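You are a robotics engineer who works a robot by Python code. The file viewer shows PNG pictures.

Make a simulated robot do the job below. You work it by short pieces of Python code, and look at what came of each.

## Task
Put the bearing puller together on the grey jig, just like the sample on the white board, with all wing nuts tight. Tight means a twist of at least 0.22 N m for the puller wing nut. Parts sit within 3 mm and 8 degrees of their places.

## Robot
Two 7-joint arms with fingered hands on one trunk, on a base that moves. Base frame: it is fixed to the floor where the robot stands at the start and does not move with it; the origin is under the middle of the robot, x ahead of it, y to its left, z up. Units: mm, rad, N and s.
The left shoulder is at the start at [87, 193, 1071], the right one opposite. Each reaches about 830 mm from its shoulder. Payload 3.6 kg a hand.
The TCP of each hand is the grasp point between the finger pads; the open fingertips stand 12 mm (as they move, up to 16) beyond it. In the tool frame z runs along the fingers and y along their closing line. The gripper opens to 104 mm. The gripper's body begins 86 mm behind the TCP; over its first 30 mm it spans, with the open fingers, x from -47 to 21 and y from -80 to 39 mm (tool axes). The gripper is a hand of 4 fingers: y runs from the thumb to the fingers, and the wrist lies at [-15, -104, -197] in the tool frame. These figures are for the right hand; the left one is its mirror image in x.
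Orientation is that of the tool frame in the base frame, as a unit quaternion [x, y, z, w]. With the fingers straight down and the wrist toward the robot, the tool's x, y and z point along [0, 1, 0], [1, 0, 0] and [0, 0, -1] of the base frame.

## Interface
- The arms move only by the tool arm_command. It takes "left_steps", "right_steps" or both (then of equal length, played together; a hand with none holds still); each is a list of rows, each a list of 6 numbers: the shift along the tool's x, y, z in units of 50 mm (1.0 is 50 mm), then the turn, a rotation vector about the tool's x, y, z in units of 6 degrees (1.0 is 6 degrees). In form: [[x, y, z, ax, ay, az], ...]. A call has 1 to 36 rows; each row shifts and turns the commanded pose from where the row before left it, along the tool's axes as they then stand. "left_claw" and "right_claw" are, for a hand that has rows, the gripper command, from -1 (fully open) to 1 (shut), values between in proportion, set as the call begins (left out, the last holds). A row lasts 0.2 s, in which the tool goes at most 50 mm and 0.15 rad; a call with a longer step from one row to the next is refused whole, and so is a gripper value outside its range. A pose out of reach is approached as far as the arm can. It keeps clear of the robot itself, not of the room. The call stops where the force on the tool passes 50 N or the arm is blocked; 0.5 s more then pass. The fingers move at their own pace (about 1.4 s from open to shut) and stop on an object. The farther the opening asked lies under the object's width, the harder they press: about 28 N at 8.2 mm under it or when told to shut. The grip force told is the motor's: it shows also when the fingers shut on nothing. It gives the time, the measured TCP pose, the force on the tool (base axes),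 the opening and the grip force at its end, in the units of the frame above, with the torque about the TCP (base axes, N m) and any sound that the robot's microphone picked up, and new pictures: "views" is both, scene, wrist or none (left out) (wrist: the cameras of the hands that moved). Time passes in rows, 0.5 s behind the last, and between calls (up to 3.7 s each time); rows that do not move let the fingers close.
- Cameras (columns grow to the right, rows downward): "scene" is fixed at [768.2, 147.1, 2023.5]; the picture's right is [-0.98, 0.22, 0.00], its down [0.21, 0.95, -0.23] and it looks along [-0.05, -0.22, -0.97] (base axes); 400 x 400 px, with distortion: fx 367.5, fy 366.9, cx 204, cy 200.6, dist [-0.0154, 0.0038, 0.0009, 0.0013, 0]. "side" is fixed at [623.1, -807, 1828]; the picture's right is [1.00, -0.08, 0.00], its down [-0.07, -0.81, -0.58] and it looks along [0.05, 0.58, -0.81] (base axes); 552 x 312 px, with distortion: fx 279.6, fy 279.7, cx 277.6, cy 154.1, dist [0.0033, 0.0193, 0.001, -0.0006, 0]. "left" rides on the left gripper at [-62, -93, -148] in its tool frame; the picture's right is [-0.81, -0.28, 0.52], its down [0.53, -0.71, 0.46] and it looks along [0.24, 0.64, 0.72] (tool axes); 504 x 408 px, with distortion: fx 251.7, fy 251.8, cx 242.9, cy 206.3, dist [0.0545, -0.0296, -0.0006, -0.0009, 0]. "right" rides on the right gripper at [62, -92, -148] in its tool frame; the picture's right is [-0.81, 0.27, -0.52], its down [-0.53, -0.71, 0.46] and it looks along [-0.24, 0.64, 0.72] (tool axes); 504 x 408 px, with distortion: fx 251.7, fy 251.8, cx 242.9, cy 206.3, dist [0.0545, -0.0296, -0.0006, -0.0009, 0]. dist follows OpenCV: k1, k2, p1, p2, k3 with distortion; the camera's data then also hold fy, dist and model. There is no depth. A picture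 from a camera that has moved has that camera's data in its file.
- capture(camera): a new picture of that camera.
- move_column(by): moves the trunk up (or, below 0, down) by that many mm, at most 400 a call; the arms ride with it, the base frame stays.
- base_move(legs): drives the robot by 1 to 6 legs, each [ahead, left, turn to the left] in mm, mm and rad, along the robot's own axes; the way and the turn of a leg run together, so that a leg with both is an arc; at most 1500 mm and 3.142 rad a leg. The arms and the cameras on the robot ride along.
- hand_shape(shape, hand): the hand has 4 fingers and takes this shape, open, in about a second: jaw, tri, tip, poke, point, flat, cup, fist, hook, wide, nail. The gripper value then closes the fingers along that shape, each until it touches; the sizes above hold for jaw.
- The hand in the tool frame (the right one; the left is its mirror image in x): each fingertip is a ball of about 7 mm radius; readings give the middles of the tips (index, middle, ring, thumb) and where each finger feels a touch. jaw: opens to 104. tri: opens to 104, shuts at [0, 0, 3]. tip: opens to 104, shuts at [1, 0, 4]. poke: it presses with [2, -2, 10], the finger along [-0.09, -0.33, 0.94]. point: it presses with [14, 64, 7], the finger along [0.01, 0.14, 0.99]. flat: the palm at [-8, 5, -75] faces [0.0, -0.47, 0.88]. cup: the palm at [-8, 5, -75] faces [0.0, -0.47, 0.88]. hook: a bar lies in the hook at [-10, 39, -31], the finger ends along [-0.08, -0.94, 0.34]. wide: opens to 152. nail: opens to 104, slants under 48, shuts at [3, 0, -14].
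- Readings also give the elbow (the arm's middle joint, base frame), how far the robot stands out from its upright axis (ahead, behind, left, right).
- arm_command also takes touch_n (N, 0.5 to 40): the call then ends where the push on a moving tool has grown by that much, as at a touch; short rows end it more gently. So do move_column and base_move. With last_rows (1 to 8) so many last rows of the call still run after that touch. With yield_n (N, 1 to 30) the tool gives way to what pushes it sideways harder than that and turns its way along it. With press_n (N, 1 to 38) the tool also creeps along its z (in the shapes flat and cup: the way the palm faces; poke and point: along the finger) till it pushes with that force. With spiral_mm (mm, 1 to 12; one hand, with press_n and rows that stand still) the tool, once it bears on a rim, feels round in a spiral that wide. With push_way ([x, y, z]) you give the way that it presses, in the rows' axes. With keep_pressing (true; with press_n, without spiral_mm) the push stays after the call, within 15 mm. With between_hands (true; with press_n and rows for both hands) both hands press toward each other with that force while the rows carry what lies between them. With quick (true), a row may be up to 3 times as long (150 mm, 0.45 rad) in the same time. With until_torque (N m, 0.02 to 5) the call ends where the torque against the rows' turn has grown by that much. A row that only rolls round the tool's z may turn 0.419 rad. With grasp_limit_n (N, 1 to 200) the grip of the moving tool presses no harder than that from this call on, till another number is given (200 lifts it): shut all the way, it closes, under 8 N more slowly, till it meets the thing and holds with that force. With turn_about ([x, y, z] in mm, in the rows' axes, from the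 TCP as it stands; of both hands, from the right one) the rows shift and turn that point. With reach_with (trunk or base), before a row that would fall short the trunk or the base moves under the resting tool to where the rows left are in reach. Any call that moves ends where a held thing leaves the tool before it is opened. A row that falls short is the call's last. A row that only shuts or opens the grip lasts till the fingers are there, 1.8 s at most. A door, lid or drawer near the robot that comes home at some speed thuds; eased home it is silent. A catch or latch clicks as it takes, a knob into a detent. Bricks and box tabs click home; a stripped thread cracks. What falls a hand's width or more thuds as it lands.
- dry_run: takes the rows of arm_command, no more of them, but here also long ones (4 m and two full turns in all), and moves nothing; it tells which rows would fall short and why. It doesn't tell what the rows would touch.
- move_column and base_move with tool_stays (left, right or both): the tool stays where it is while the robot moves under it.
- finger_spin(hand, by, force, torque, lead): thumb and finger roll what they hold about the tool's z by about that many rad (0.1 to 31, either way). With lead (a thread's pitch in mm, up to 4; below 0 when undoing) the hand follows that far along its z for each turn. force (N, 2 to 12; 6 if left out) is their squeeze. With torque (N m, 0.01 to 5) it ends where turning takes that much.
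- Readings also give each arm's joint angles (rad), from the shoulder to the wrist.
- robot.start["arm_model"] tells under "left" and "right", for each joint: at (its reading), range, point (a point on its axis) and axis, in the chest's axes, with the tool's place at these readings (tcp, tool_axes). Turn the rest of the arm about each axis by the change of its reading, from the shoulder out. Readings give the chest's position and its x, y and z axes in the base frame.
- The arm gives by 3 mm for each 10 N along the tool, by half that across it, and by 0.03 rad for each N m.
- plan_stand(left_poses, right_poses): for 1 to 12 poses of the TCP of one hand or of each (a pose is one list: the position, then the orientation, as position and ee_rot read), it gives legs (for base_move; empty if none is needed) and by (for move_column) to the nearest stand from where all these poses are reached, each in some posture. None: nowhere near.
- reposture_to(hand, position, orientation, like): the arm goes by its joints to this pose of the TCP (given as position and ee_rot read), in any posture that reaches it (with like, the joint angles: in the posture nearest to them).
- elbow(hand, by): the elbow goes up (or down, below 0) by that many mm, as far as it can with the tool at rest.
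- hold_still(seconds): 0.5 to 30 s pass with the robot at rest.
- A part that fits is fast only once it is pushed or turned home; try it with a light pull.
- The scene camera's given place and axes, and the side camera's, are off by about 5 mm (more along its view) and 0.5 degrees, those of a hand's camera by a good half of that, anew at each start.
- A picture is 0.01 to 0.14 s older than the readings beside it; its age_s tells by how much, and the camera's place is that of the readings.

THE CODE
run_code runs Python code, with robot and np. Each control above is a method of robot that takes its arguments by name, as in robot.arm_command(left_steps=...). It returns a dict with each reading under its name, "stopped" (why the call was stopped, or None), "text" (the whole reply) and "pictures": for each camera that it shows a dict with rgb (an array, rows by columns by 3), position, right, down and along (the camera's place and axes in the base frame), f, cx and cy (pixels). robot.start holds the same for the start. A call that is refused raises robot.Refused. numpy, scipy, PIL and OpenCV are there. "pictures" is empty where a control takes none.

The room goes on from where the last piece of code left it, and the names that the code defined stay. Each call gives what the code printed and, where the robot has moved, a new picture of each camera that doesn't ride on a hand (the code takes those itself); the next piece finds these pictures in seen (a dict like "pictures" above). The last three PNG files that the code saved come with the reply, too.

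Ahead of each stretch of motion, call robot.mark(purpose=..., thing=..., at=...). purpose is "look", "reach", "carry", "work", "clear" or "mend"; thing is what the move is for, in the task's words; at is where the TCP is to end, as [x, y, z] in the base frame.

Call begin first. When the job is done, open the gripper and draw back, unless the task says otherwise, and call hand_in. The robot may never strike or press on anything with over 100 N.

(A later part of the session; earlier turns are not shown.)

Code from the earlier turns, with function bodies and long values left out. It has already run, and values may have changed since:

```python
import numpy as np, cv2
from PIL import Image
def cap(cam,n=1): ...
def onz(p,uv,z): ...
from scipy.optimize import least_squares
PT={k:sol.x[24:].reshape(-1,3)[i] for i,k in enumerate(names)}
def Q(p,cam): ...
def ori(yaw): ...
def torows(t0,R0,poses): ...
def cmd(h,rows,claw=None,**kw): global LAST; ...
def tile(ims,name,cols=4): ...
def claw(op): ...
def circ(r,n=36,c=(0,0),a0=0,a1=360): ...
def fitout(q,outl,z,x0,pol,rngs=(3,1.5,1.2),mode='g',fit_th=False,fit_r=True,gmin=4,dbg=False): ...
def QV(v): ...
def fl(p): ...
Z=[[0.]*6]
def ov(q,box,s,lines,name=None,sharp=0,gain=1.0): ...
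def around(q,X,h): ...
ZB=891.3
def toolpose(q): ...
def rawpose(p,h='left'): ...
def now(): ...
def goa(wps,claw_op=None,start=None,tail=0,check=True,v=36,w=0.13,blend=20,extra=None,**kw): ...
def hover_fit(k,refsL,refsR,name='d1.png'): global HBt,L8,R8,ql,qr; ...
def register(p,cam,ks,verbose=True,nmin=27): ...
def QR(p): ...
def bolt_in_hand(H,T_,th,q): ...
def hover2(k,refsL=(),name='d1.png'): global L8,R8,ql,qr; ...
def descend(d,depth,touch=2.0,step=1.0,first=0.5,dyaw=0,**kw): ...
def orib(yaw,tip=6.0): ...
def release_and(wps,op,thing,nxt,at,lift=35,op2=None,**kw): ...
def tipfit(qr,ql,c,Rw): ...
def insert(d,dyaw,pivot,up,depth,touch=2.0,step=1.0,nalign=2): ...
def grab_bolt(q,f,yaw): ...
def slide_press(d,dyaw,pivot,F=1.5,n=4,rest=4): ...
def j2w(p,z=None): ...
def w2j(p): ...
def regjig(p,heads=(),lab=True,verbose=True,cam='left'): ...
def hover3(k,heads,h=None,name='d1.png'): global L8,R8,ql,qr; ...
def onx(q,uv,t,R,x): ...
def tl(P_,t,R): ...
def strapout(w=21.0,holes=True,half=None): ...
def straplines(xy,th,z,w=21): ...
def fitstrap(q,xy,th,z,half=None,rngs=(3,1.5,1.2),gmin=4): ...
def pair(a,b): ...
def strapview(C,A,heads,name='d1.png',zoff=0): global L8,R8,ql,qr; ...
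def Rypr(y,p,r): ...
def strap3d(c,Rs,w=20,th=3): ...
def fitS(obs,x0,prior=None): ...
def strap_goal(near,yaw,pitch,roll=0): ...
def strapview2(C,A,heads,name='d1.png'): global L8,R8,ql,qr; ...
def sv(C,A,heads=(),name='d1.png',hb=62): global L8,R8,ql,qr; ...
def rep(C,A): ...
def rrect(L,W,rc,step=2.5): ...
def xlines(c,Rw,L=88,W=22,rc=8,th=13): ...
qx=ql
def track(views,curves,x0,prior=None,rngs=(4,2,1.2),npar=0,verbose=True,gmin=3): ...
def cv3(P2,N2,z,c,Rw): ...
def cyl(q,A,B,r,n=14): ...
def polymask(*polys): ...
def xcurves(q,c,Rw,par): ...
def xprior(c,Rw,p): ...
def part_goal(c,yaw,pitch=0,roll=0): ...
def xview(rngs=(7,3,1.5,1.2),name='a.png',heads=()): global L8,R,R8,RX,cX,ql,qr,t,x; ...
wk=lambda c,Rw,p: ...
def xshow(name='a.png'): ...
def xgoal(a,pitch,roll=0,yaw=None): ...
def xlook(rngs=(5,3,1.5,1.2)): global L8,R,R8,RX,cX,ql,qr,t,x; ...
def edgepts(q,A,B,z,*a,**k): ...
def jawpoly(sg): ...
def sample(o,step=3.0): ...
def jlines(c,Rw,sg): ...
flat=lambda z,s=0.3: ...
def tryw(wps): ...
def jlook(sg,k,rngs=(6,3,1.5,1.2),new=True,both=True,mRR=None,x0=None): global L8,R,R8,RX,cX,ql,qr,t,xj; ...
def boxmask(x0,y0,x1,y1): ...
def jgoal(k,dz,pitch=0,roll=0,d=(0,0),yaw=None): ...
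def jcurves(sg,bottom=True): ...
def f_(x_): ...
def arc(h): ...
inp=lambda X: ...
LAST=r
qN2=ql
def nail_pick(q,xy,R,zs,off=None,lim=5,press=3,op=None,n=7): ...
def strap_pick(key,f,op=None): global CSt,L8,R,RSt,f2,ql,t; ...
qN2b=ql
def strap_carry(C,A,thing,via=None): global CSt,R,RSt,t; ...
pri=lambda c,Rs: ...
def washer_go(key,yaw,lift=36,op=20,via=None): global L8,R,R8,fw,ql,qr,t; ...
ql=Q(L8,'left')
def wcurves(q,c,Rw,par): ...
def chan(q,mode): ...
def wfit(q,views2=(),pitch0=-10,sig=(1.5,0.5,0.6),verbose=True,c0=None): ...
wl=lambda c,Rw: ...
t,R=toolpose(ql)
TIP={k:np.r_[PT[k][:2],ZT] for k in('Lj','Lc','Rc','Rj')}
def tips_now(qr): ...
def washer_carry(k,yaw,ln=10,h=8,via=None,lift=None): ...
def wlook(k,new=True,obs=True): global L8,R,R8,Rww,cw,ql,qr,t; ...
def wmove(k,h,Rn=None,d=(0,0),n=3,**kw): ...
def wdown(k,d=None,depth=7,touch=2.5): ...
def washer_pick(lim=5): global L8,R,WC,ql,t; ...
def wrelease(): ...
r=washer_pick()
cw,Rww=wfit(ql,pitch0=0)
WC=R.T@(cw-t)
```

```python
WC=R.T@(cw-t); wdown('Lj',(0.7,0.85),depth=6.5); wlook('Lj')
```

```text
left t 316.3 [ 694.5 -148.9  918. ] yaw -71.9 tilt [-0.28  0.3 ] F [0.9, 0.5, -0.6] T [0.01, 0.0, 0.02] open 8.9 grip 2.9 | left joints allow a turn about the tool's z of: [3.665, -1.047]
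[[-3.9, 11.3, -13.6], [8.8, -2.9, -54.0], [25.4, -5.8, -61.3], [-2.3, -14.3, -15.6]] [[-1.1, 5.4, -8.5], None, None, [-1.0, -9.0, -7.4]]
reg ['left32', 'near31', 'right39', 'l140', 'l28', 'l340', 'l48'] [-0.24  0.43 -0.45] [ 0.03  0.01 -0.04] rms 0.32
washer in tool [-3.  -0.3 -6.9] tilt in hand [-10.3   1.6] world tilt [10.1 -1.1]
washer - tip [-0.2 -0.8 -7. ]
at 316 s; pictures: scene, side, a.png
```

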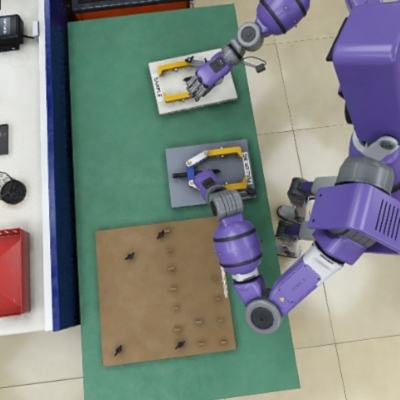

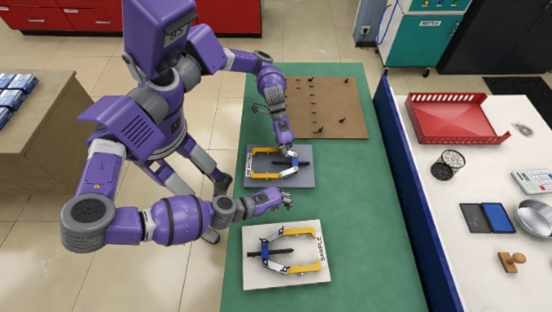

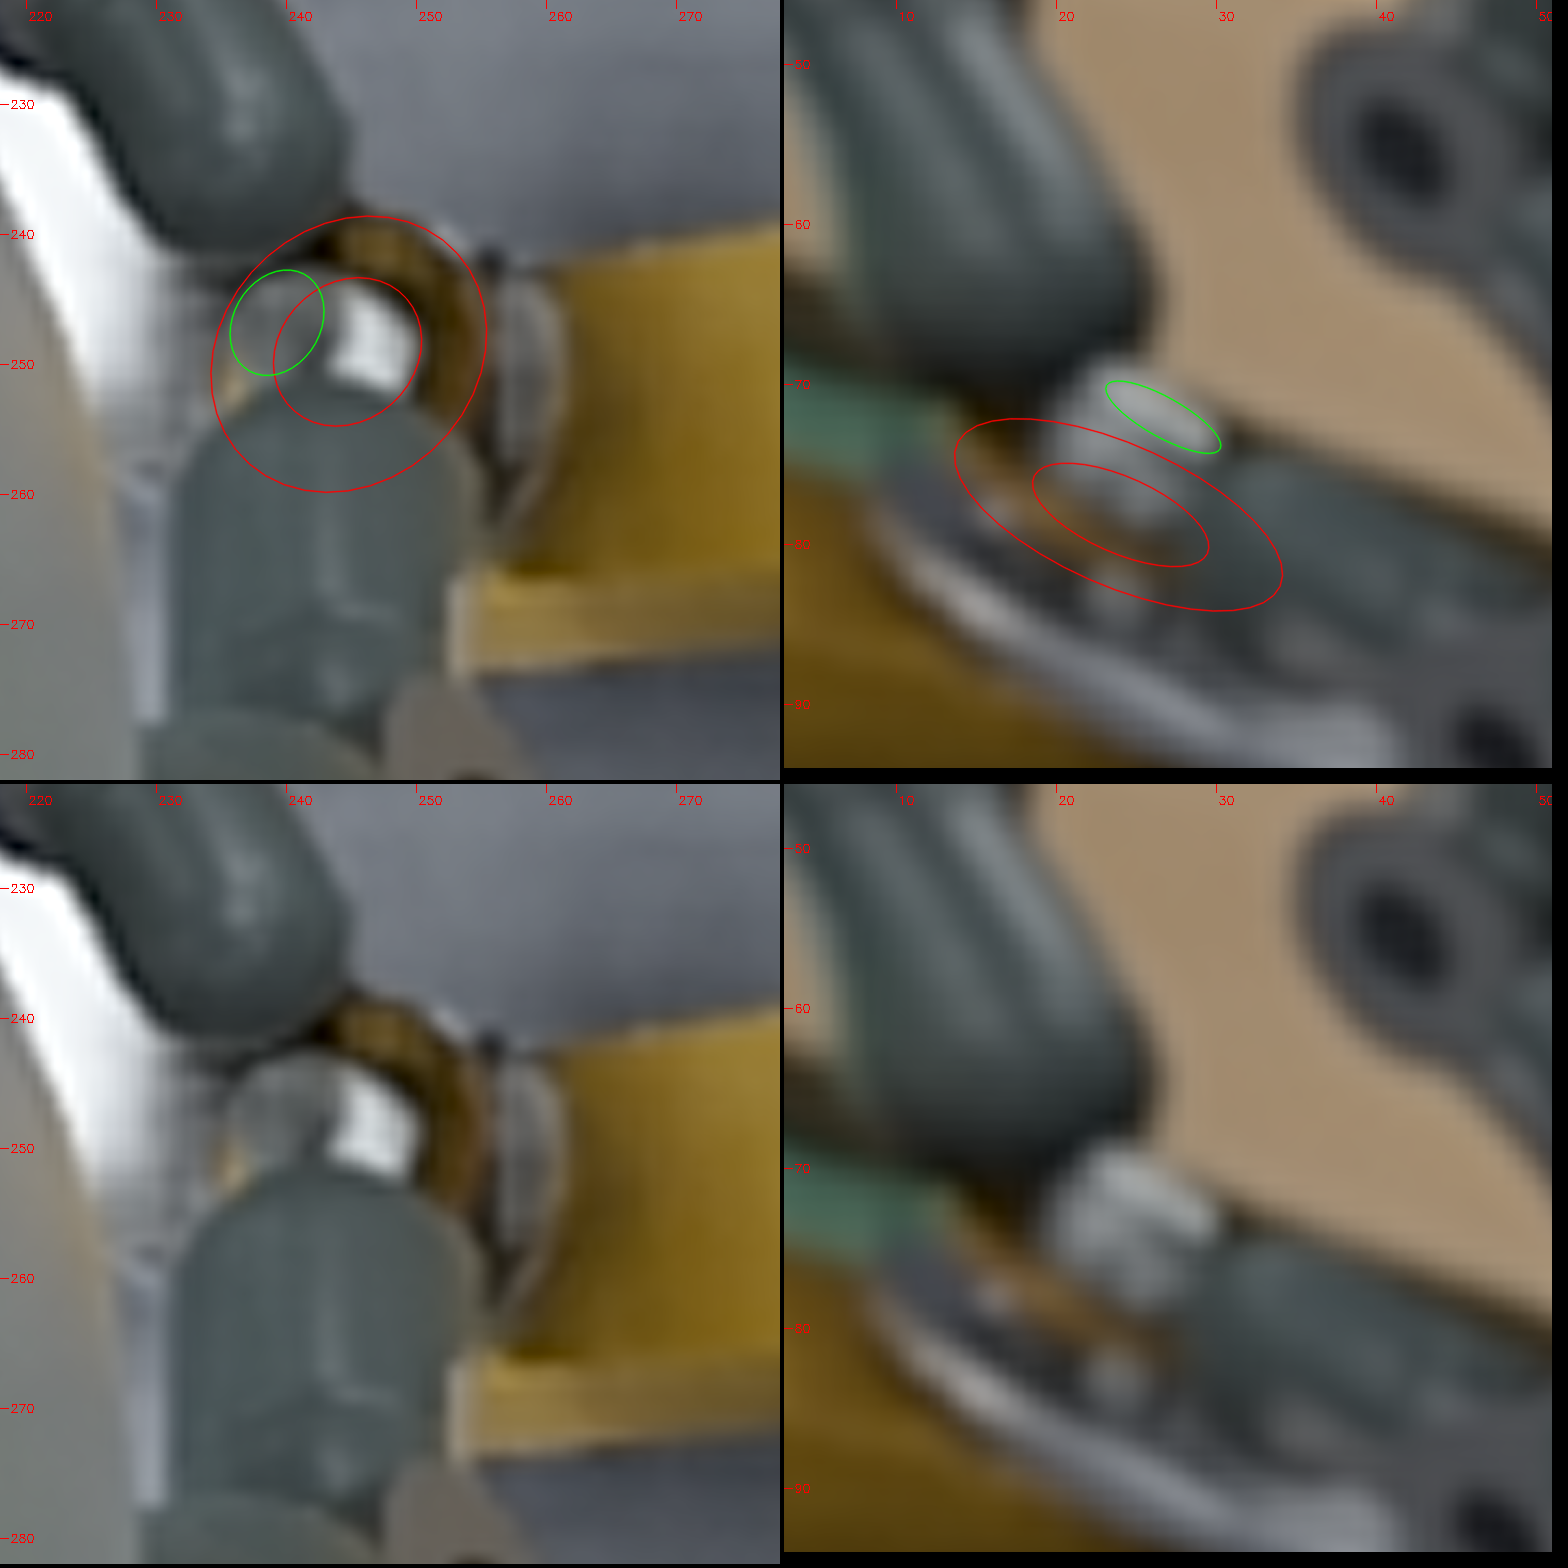

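```python
wrelease()
qN1=qx
ims=[ov(qN2b,(265,290,355,355),10,[],gain=1.9,sharp=.3),ov(qN1,(245,140,300,195),12,[],gain=2.0,sharp=.3)]
tile(ims,'a.png',2)
print(qN2b['position'],qN1['position'])
R8=cap('right',20); qr=QR(R8)
Image.fromarray(cv2.resize(R8['rgb'],None,fx=2.6,fy=2.6,interpolation=cv2.INTER_CUBIC)).save('b.png')
```

```text
left t 317.6 [ 694.6 -148.7  918.1] yaw -71.9 tilt [-0.28  0.3 ] F [-0.8, 0.5, -0.3] T [0.01, 0.0, -0.01] open 22.1 grip 0.1 | left joints allow a turn about the tool's z of: [3.665, -1.047]
[ 936.79703983  -11.22785701 1036.03874129] [ 868.88256577  142.31216457 1081.03810681]
at 318 s; pictures: scene, side, a.png, b.png
```

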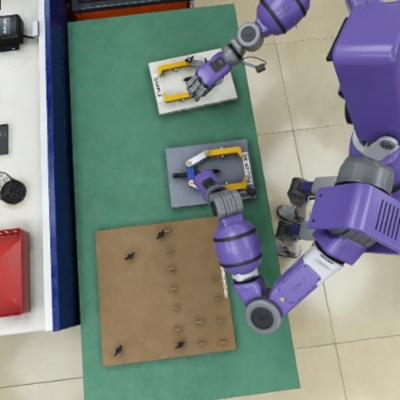

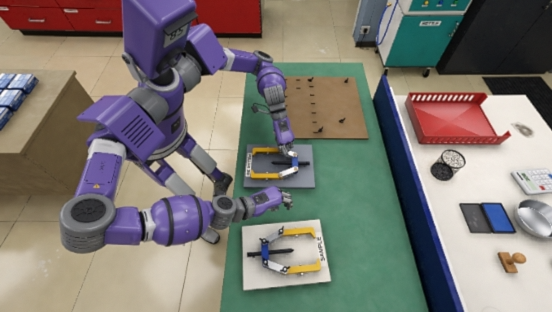

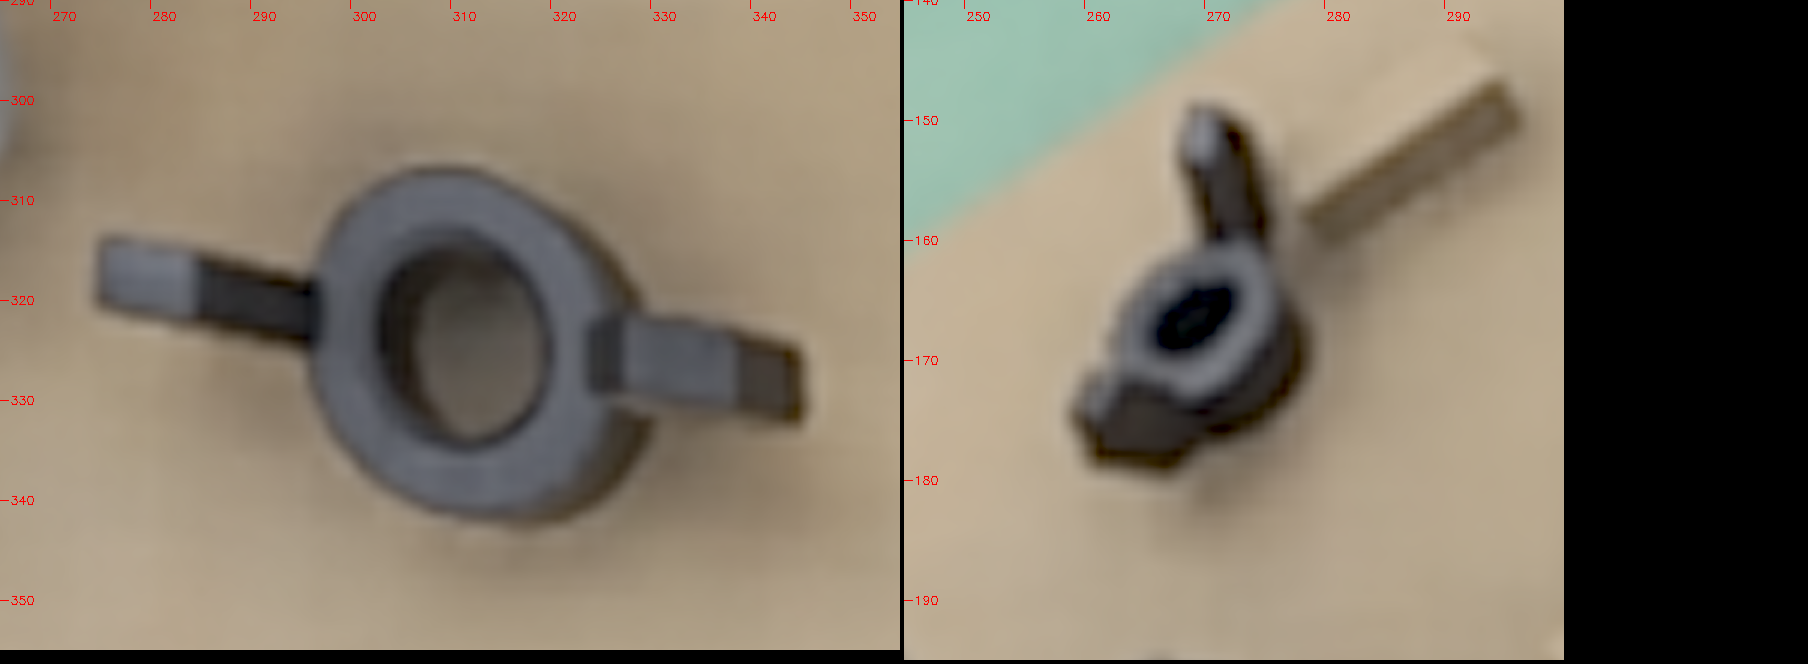

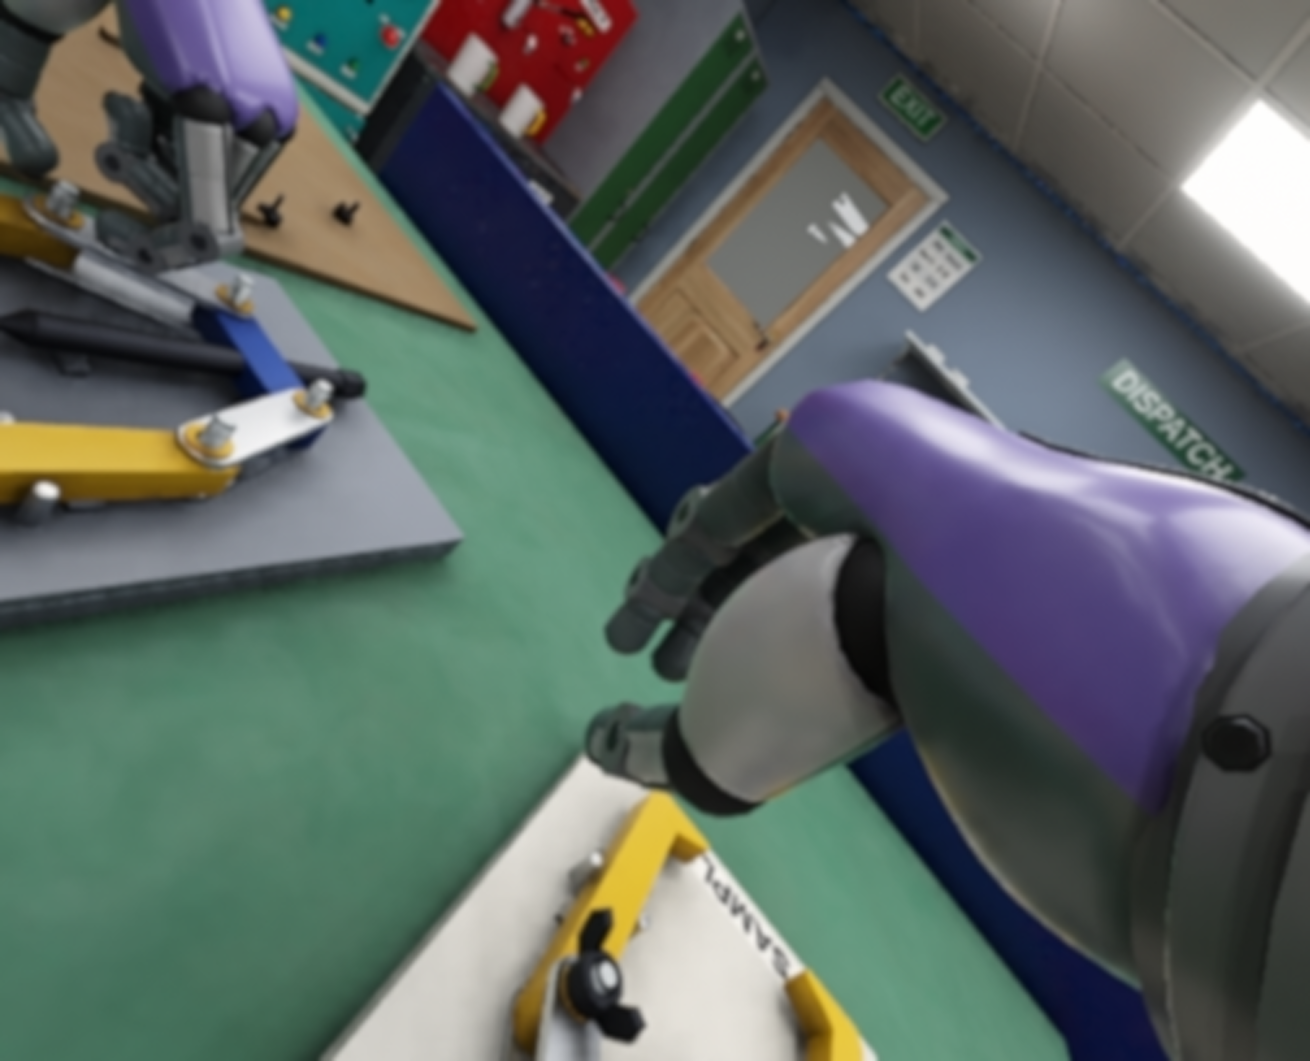

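```python
zb=ZB
for z in (zb+8,zb+9,zb+10):
    fo=fitout(qN2b,circ(7.8),z,(981,1),1,rngs=(2.5,1.2),mode='r',gmin=2); fi=fitout(qN2b,circ(4.7),z,fo['xy'],1,rngs=(1.5,1.0),mode='b',gmin=2)
    print(z,fo['xy'].round(2),round(7.8+fo['dr'],2),fi['xy'].round(2),round(4.7+fi['dr'],2))
# lower rim of the bore
P_=np.array([(306.3,322.5),(307.5,318),(310,315.2),(313,314.8),(307,328),(309,332.5)]); B=onz(qN2b,P_,zb)[:,:2]
s_=least_squares(lambda x_:np.linalg.norm(B-x_[:2],axis=1)-x_[2],[981,1,4.5]); print('bore bottom',s_.x.round(2))
s_=least_squares(lambda x_:np.linalg.norm(B-x_[:2],axis=1)-4.6,[981,1]); print('bore bottom',s_.x.round(2))
P_=np.array([(329.7,333),(327,338.5),(322,342),(317,343),(329,320),(325,314)]); B=onz(qN2b,P_,zb)[:,:2]
s_=least_squares(lambda x_:np.linalg.norm(B-x_[:2],axis=1)-x_[2],[981,1,8]); print('outer bottom',s_.x.round(2))
W={'f_out':(274.7,317),'f_in':(284.5,318.7),'n_in':(327.3,325.5),'n_out':(338.7,326.8),'n_low':(345.3,328.3),'n_root':(323.8,325.3)}
for z in (zb+16,zb+18,zb+20):
    X={k:onz(qN2b,np.array([v]),z)[0,:2] for k,v in W.items()}
    print(z,'mid',((X['f_in']+X['n_in'])/2).round(1),((X['f_out']+X['n_out'])/2).round(1),'inner span',np.linalg.norm(X['f_in']-X['n_in']).round(1),'outer',np.linalg.norm(X['f_out']-X['n_out']).round(1),'dir',np.degrees(np.arctan2(*(X['f_out']-X['n_out'])[::-1])).round(1))
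print('thick',np.linalg.norm(np.diff(onz(qN2b,np.array([(333,321.8),(333,330.3)]),zb+18),axis=0)))
for z in (9,11,13,15): print(z,onz(qN2b,np.array([W['n_low']]),zb+z)[0].round(1),onz(qN2b,np.array([W['n_root']]),zb+z)[0].round(1))
```

```text
899.3 [9.8079e+02 3.0000e-02] 8.19 [9.8053e+02 6.0000e-02] 4.8
900.3 [ 9.8049e+02 -5.0000e-02] 8.11 [ 9.8022e+02 -2.0000e-02] 4.77
901.3 [ 9.8019e+02 -1.2000e-01] 8.04 [ 9.799e+02 -1.100e-01] 4.74
bore bottom [ 9.809e+02 -2.200e-01  5.130e+00]
bore bottom [ 9.8155e+02 -7.0000e-02]
outer bottom [9.8118e+02 2.1000e-01 7.9900e+00]
907.3 mid [9.81e+02 2.00e-01] [9.812e+02 1.000e-01] inner span 20.9 outer 31.2 dir 24.3
909.3 mid [980.3  -0. ] [980.5  -0. ] inner span 20.5 outer 30.7 dir 24.3
911.3 mid [ 9.796e+02 -2.000e-01] [ 9.799e+02 -2.000e-01] inner span 20.2 outer 30.2 dir 24.3
thick 3.3995935773267245
9 [965.9  -7.  900.3] [974.8  -2.9 900.3]
11 [965.5  -7.1 902.3] [974.2  -3.  902.3]
13 [965.1  -7.2 904.3] [973.6  -3.1 904.3]
15 [964.7  -7.2 906.3] [973.1  -3.3 906.3]
at 318 s; pictures: none, as the robot has not moved
```

```python
print(now())
print(LAST['text'])
ps=robot.capture(camera='scene'); 
print(ps.keys())
```

```text
(array([ 694.92508357, -147.97381866,  918.29318421]), array([[ 0.9504822 ,  0.31072185, -0.00595984],
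       [ 0.31076477, -0.95044741,  0.00865944],
       [-0.00297383, -0.01008275, -0.99994475]]))
t: 317.6
left_position: [694.6, -148.7, 918.1]
left_ee_rot: [0.988, 0.157, -0.002, -0.003]
left_force: [-0.8, 0.5, -0.3]
left_mean force: [0.22, 0.25, -0.15]
left_ft_torque: [0.01, 0.0, -0.01]
left_opening: 22.1
left_finger_force: 0.1
left_shape: nail
left_fingertips: [[-2.2, 18.6, -14.0], [8.3, -3.8, -47.4], [24.9, -6.4, -55.5], [-2.3, -18.3, -15.0]]
left_joint angles: [0.885, 0.965, -0.613, 2.288, 0.946, -1.244, 0.267]
left_elbow: [634.9, 231.1, 1047.9]
right_position: [665.4, -427.6, 1000.9]
right_ee_rot: [0.515, 0.827, 0.142, 0.175]
right_force: [-0.4, 0.0, -0.3]
right_mean force: [0.07, -0.34, -0.13]
right_ft_torque: [0.0, -0.01, 0.0]
right_opening: 13.0
right_finger_force: 0.1
right_shape: jaw
right_fingertips: [[6.1, 15.5, 3.8], [-10.7, 14.8, 5.1], [-26.4, 15.0, 0.1], [0.2, -15.5, 2.4]]
right_joint angles: [-0.728, 2.197, 0.796, 1.953, -0.087, 0.007, 1.567]
right_elbow: [253.4, -555.1, 1267.8]
left joints allow a turn about the tool's z of: [3.665, -1.047]
trunk travel left (down, up): [-438.0, 98.0]
robot x, y, heading: [264.2, -52.2, -0.551]
stands out: [582.0, 260.0, 516.0, 511.0]
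chest position: [300.0, -76.7, 1213.9]
chest axes: [[0.7727, -0.478, -0.4176], [0.5261, 0.8504, 0.0], [0.3552, -0.2197, 0.9086]]
stops so far: 1
dict_keys(['stopped', 'text', 'taken', 'pictures'])
at 318 s; pictures: none, as the robot has not moved
```

```python
qs=cap('scene',6); qd=cap('side',6); qr=QR(cap('right',6)); ql=Q(cap('left',4),'left')
def up(p,s): return cv2.resize(p['rgb'],None,fx=s,fy=s,interpolation=cv2.INTER_CUBIC)
Image.fromarray(up(qs,4)).save('a.png')
Image.fromarray(up(qr,3)).save('b.png')
ims=[ov(qN2b,around(qN2b,[981.1,0.1,900],35),10,[],sharp=0.5), ov(qN2,around(qN2,[981.1,0.1,900],35),10,[],sharp=0.5)]
tile(ims,'c.png',2)
```

```text
at 318 s; pictures: a.png, b.png, c.png
```

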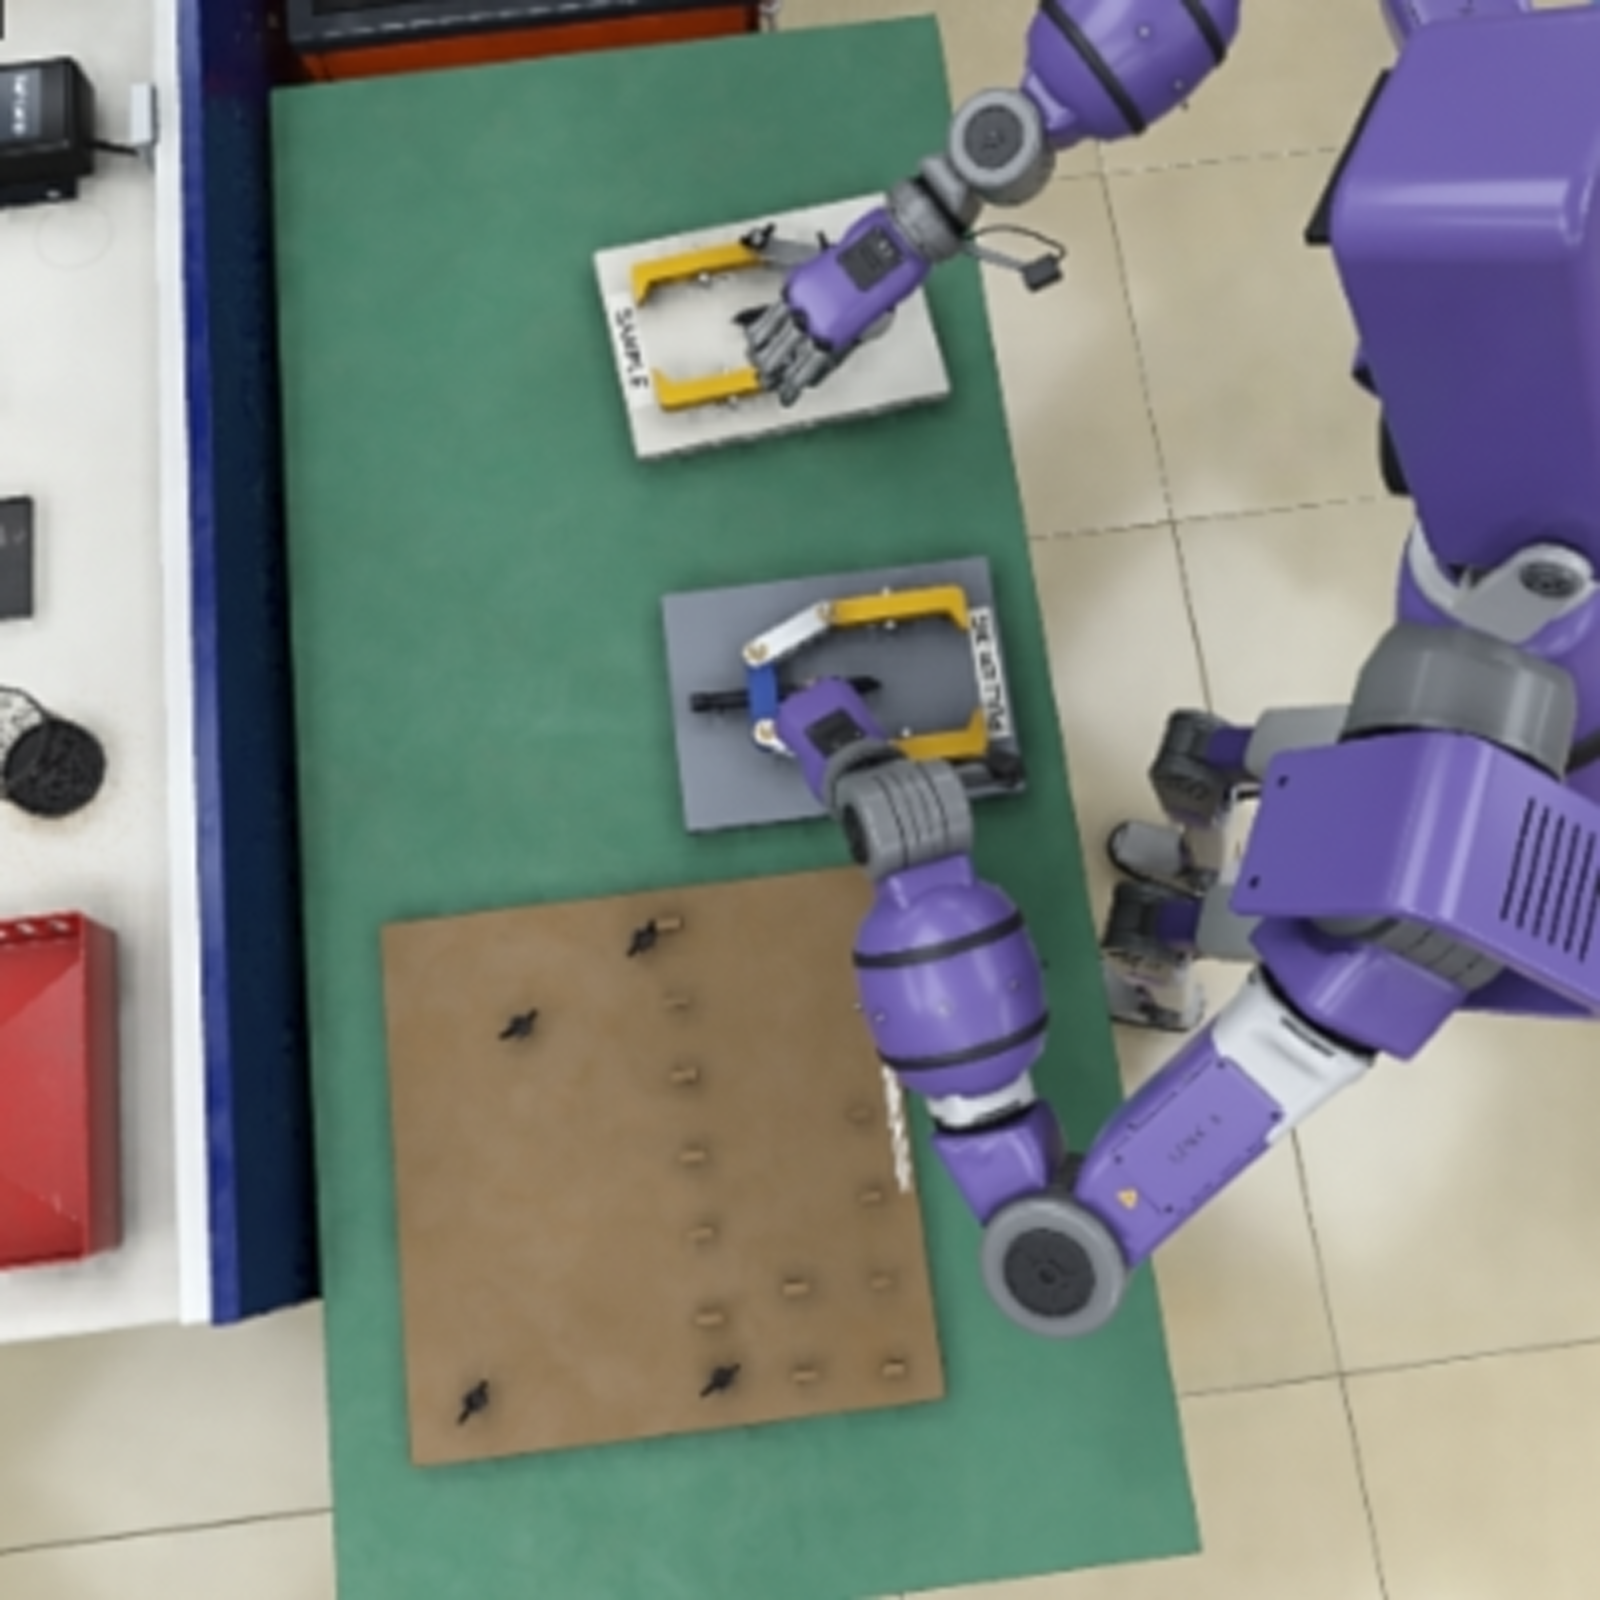

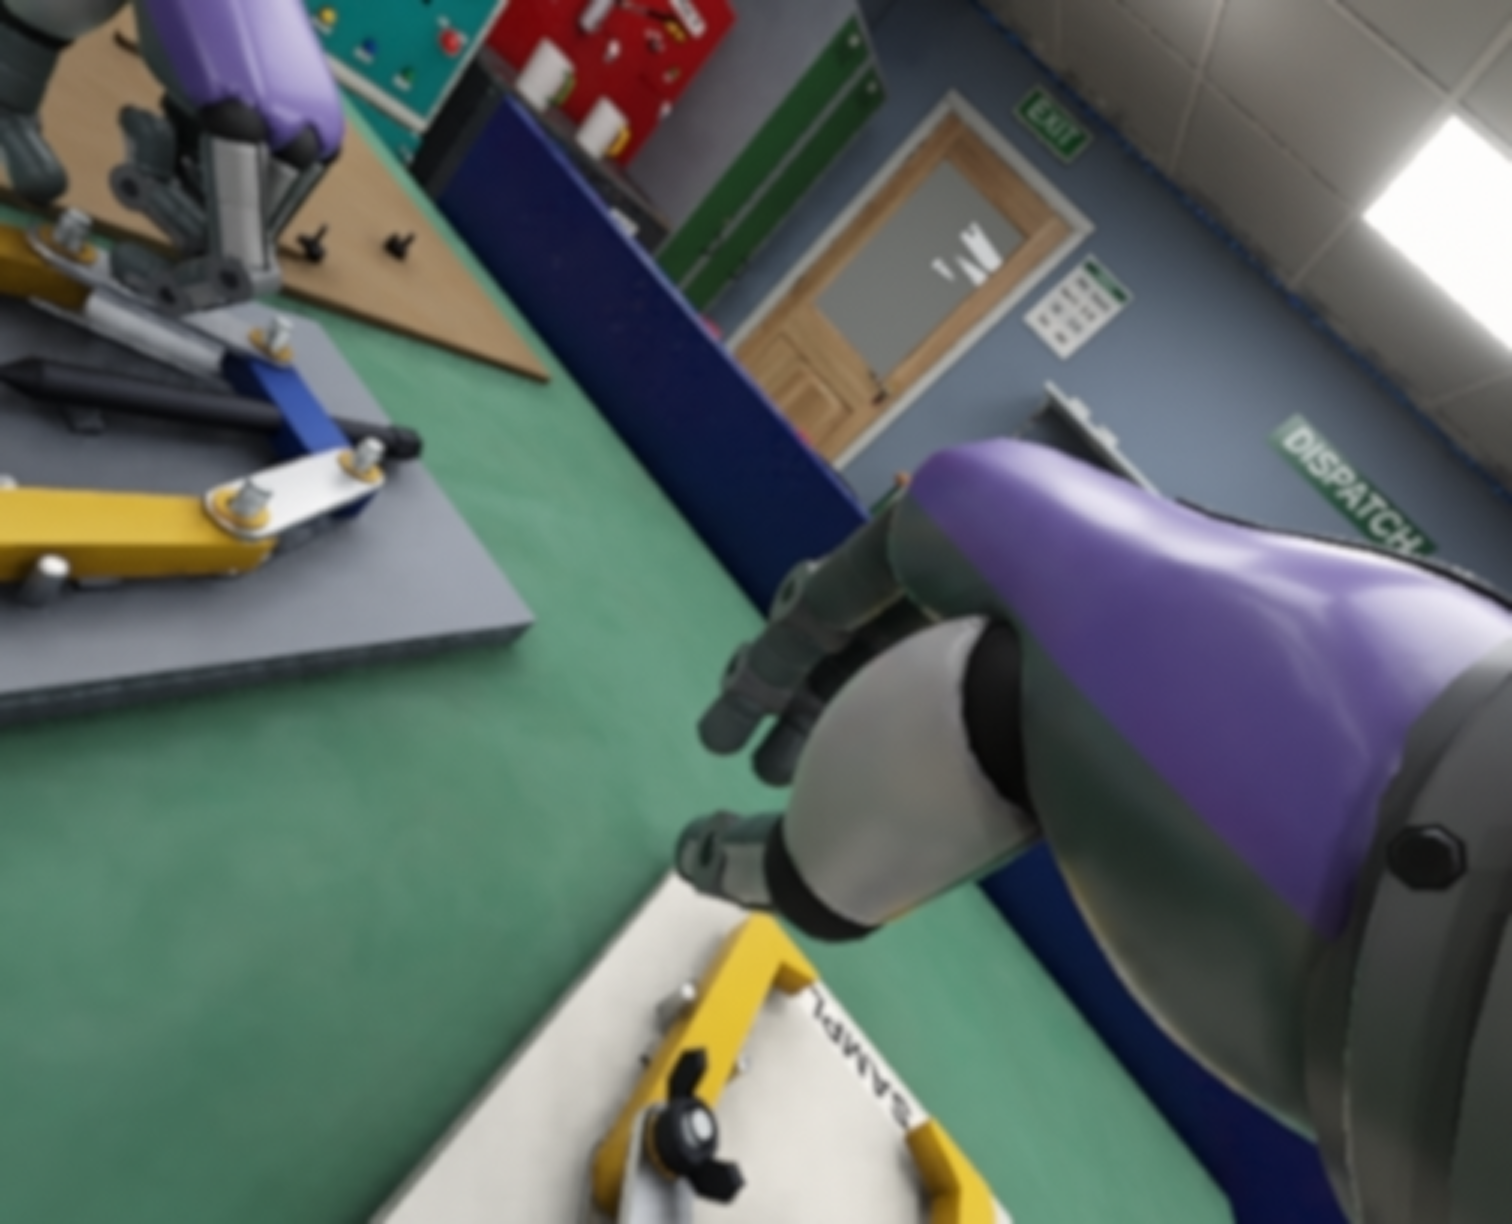

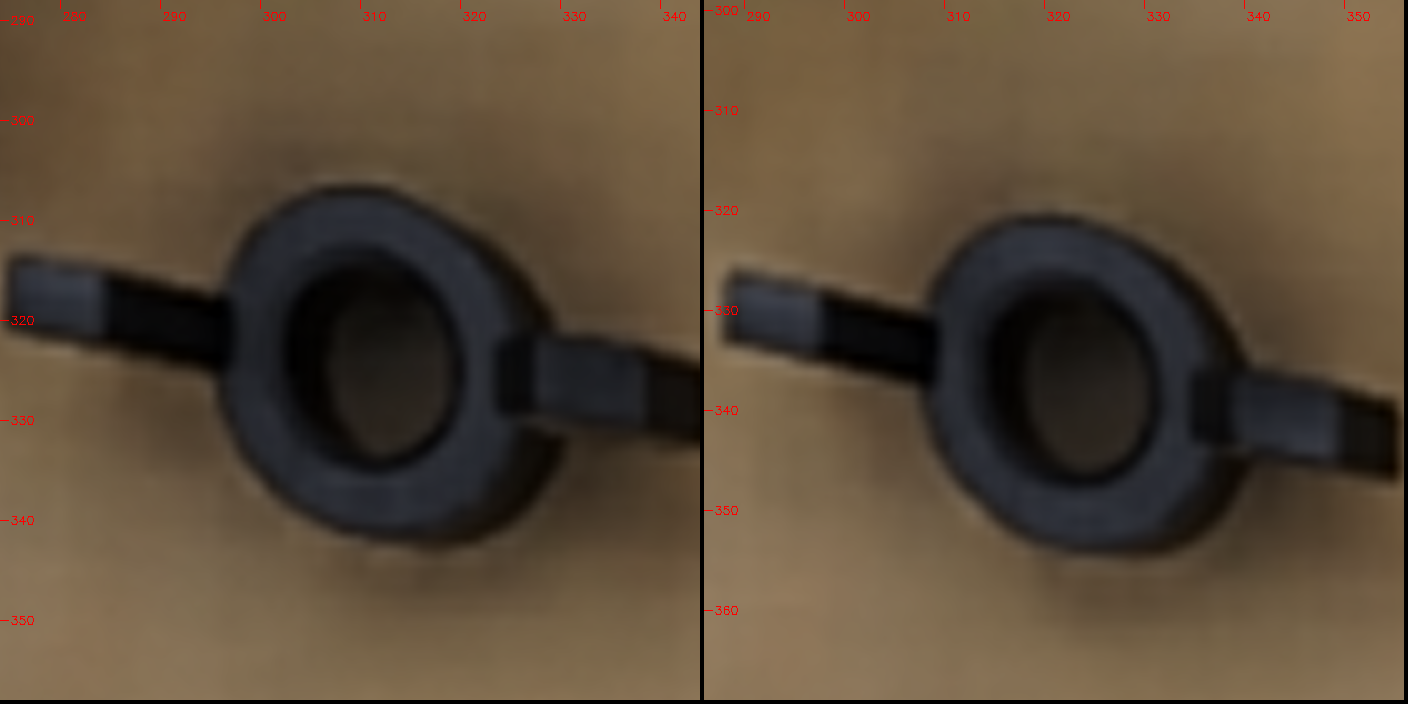

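```python
ql=Q(cap('left',10),'left'); qr=QR(cap('right',16))
ims=[ov(ql,around(ql,TIP['Lj']-[0,0,6],25),14,[],sharp=.8,gain=1.0), ov(qr,around(qr,TIP['Rj']-[0,0,6],16),22,[],sharp=.8)]
tile(ims,'a.png',2)
Image.fromarray(up(ql,3)).save('b.png')
t,R=now()
for k in ['Lj','Lc','Rc','Rj']:
    p=TIP[k]+[0,0,6]
    for y0,dy in[(-70,+15),(-70,-15)]:
        poses=[(t+[0,0,40],R),(p+[0,0,30],ori(y0)),(p,ori(y0))]+[(p,ori(y0+dy*i)) for i in range(1,17)]
        x=robot.dry_run(left_steps=torows(t,R,poses)); print(k,dy,x['text'][:330].replace('\n',' | '))
```

```text
Lj 15 left hand would fall short: row 12, 13, 14, 15, 16, 17, 18, 19 (row 12: joint 6, 7 at its end (1 is at the shoulder); short by 2.0 mm and 0.157 rad; another posture of the arm reaches the last pose; with reach_with the robot looks for a place from which the rows are in reach) | left fingertips at the last pose, as now bent (base f
Lj -15 left hand would fall short: row 18, 19 (row 18: joint 7 at its end (1 is at the shoulder); short by 0.0 mm and 0.192 rad; another posture of the arm reaches the last pose; with reach_with the robot looks for a place from which the rows are in reach) | left fingertips at the last pose, as now bent (base frame): [[706.0, -134.0, 952
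Lc 15 left hand would fall short: row 14, 15, 16, 17, 18, 19 (row 14: joint 3, 7 at its end (1 is at the shoulder); short by 1.0 mm and 0.052 rad; another posture of the arm reaches the last pose; with reach_with the robot looks for a place from which the rows are in reach) | left fingertips at the last pose, as now bent (base frame): [
Lc -15 left hand would fall short: row 17, 18, 19 (row 17: joint 6, 7 at its end (1 is at the shoulder); short by 1.0 mm and 0.279 rad; another posture of the arm reaches the last pose; with reach_with the robot looks for a place from which the rows are in reach) | left fingertips at the last pose, as now bent (base frame): [[761.0, -166
Rc 15 left hand would fall short: row 15, 16, 17, 18, 19 (row 15: joint 3, 7 at its end (1 is at the shoulder); short by 1.0 mm and 0.192 rad; another posture of the arm reaches the last pose; with reach_with the robot looks for a place from which the rows are in reach) | left fingertips at the last pose, as now bent (base frame): [[723
Rc -15 left hand would fall short: row 16, 17, 18, 19 (row 16: joint 6, 7 at its end (1 is at the shoulder); short by 1.0 mm and 0.122 rad; another posture of the arm reaches the last pose; with reach_with the robot looks for a place from which the rows are in reach) | left fingertips at the last pose, as now bent (base frame): [[755.0, 
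Rj 15 left hand would fall short: row 14, 15, 16, 17, 18, 19 (row 14: joint 3, 7 at its end (1 is at the shoulder); short by 2.0 mm and 0.105 rad; another posture of the arm reaches the last pose; with reach_with the robot looks for a place from which the rows are in reach) | left fingertips at the last pose, as now bent (base frame): [
Rj -15 left hand would fall short: row 17, 18, 19 (row 17: joint 6, 7 at its end (1 is at the shoulder); short by 1.0 mm and 0.087 rad; another posture of the arm reaches the last pose; with reach_with the robot looks for a place from which the rows are in reach) | left fingertips at the last pose, as now bent (base frame): [[695.0, -253
at 318 s; pictures: scene, side, a.png, b.png
```

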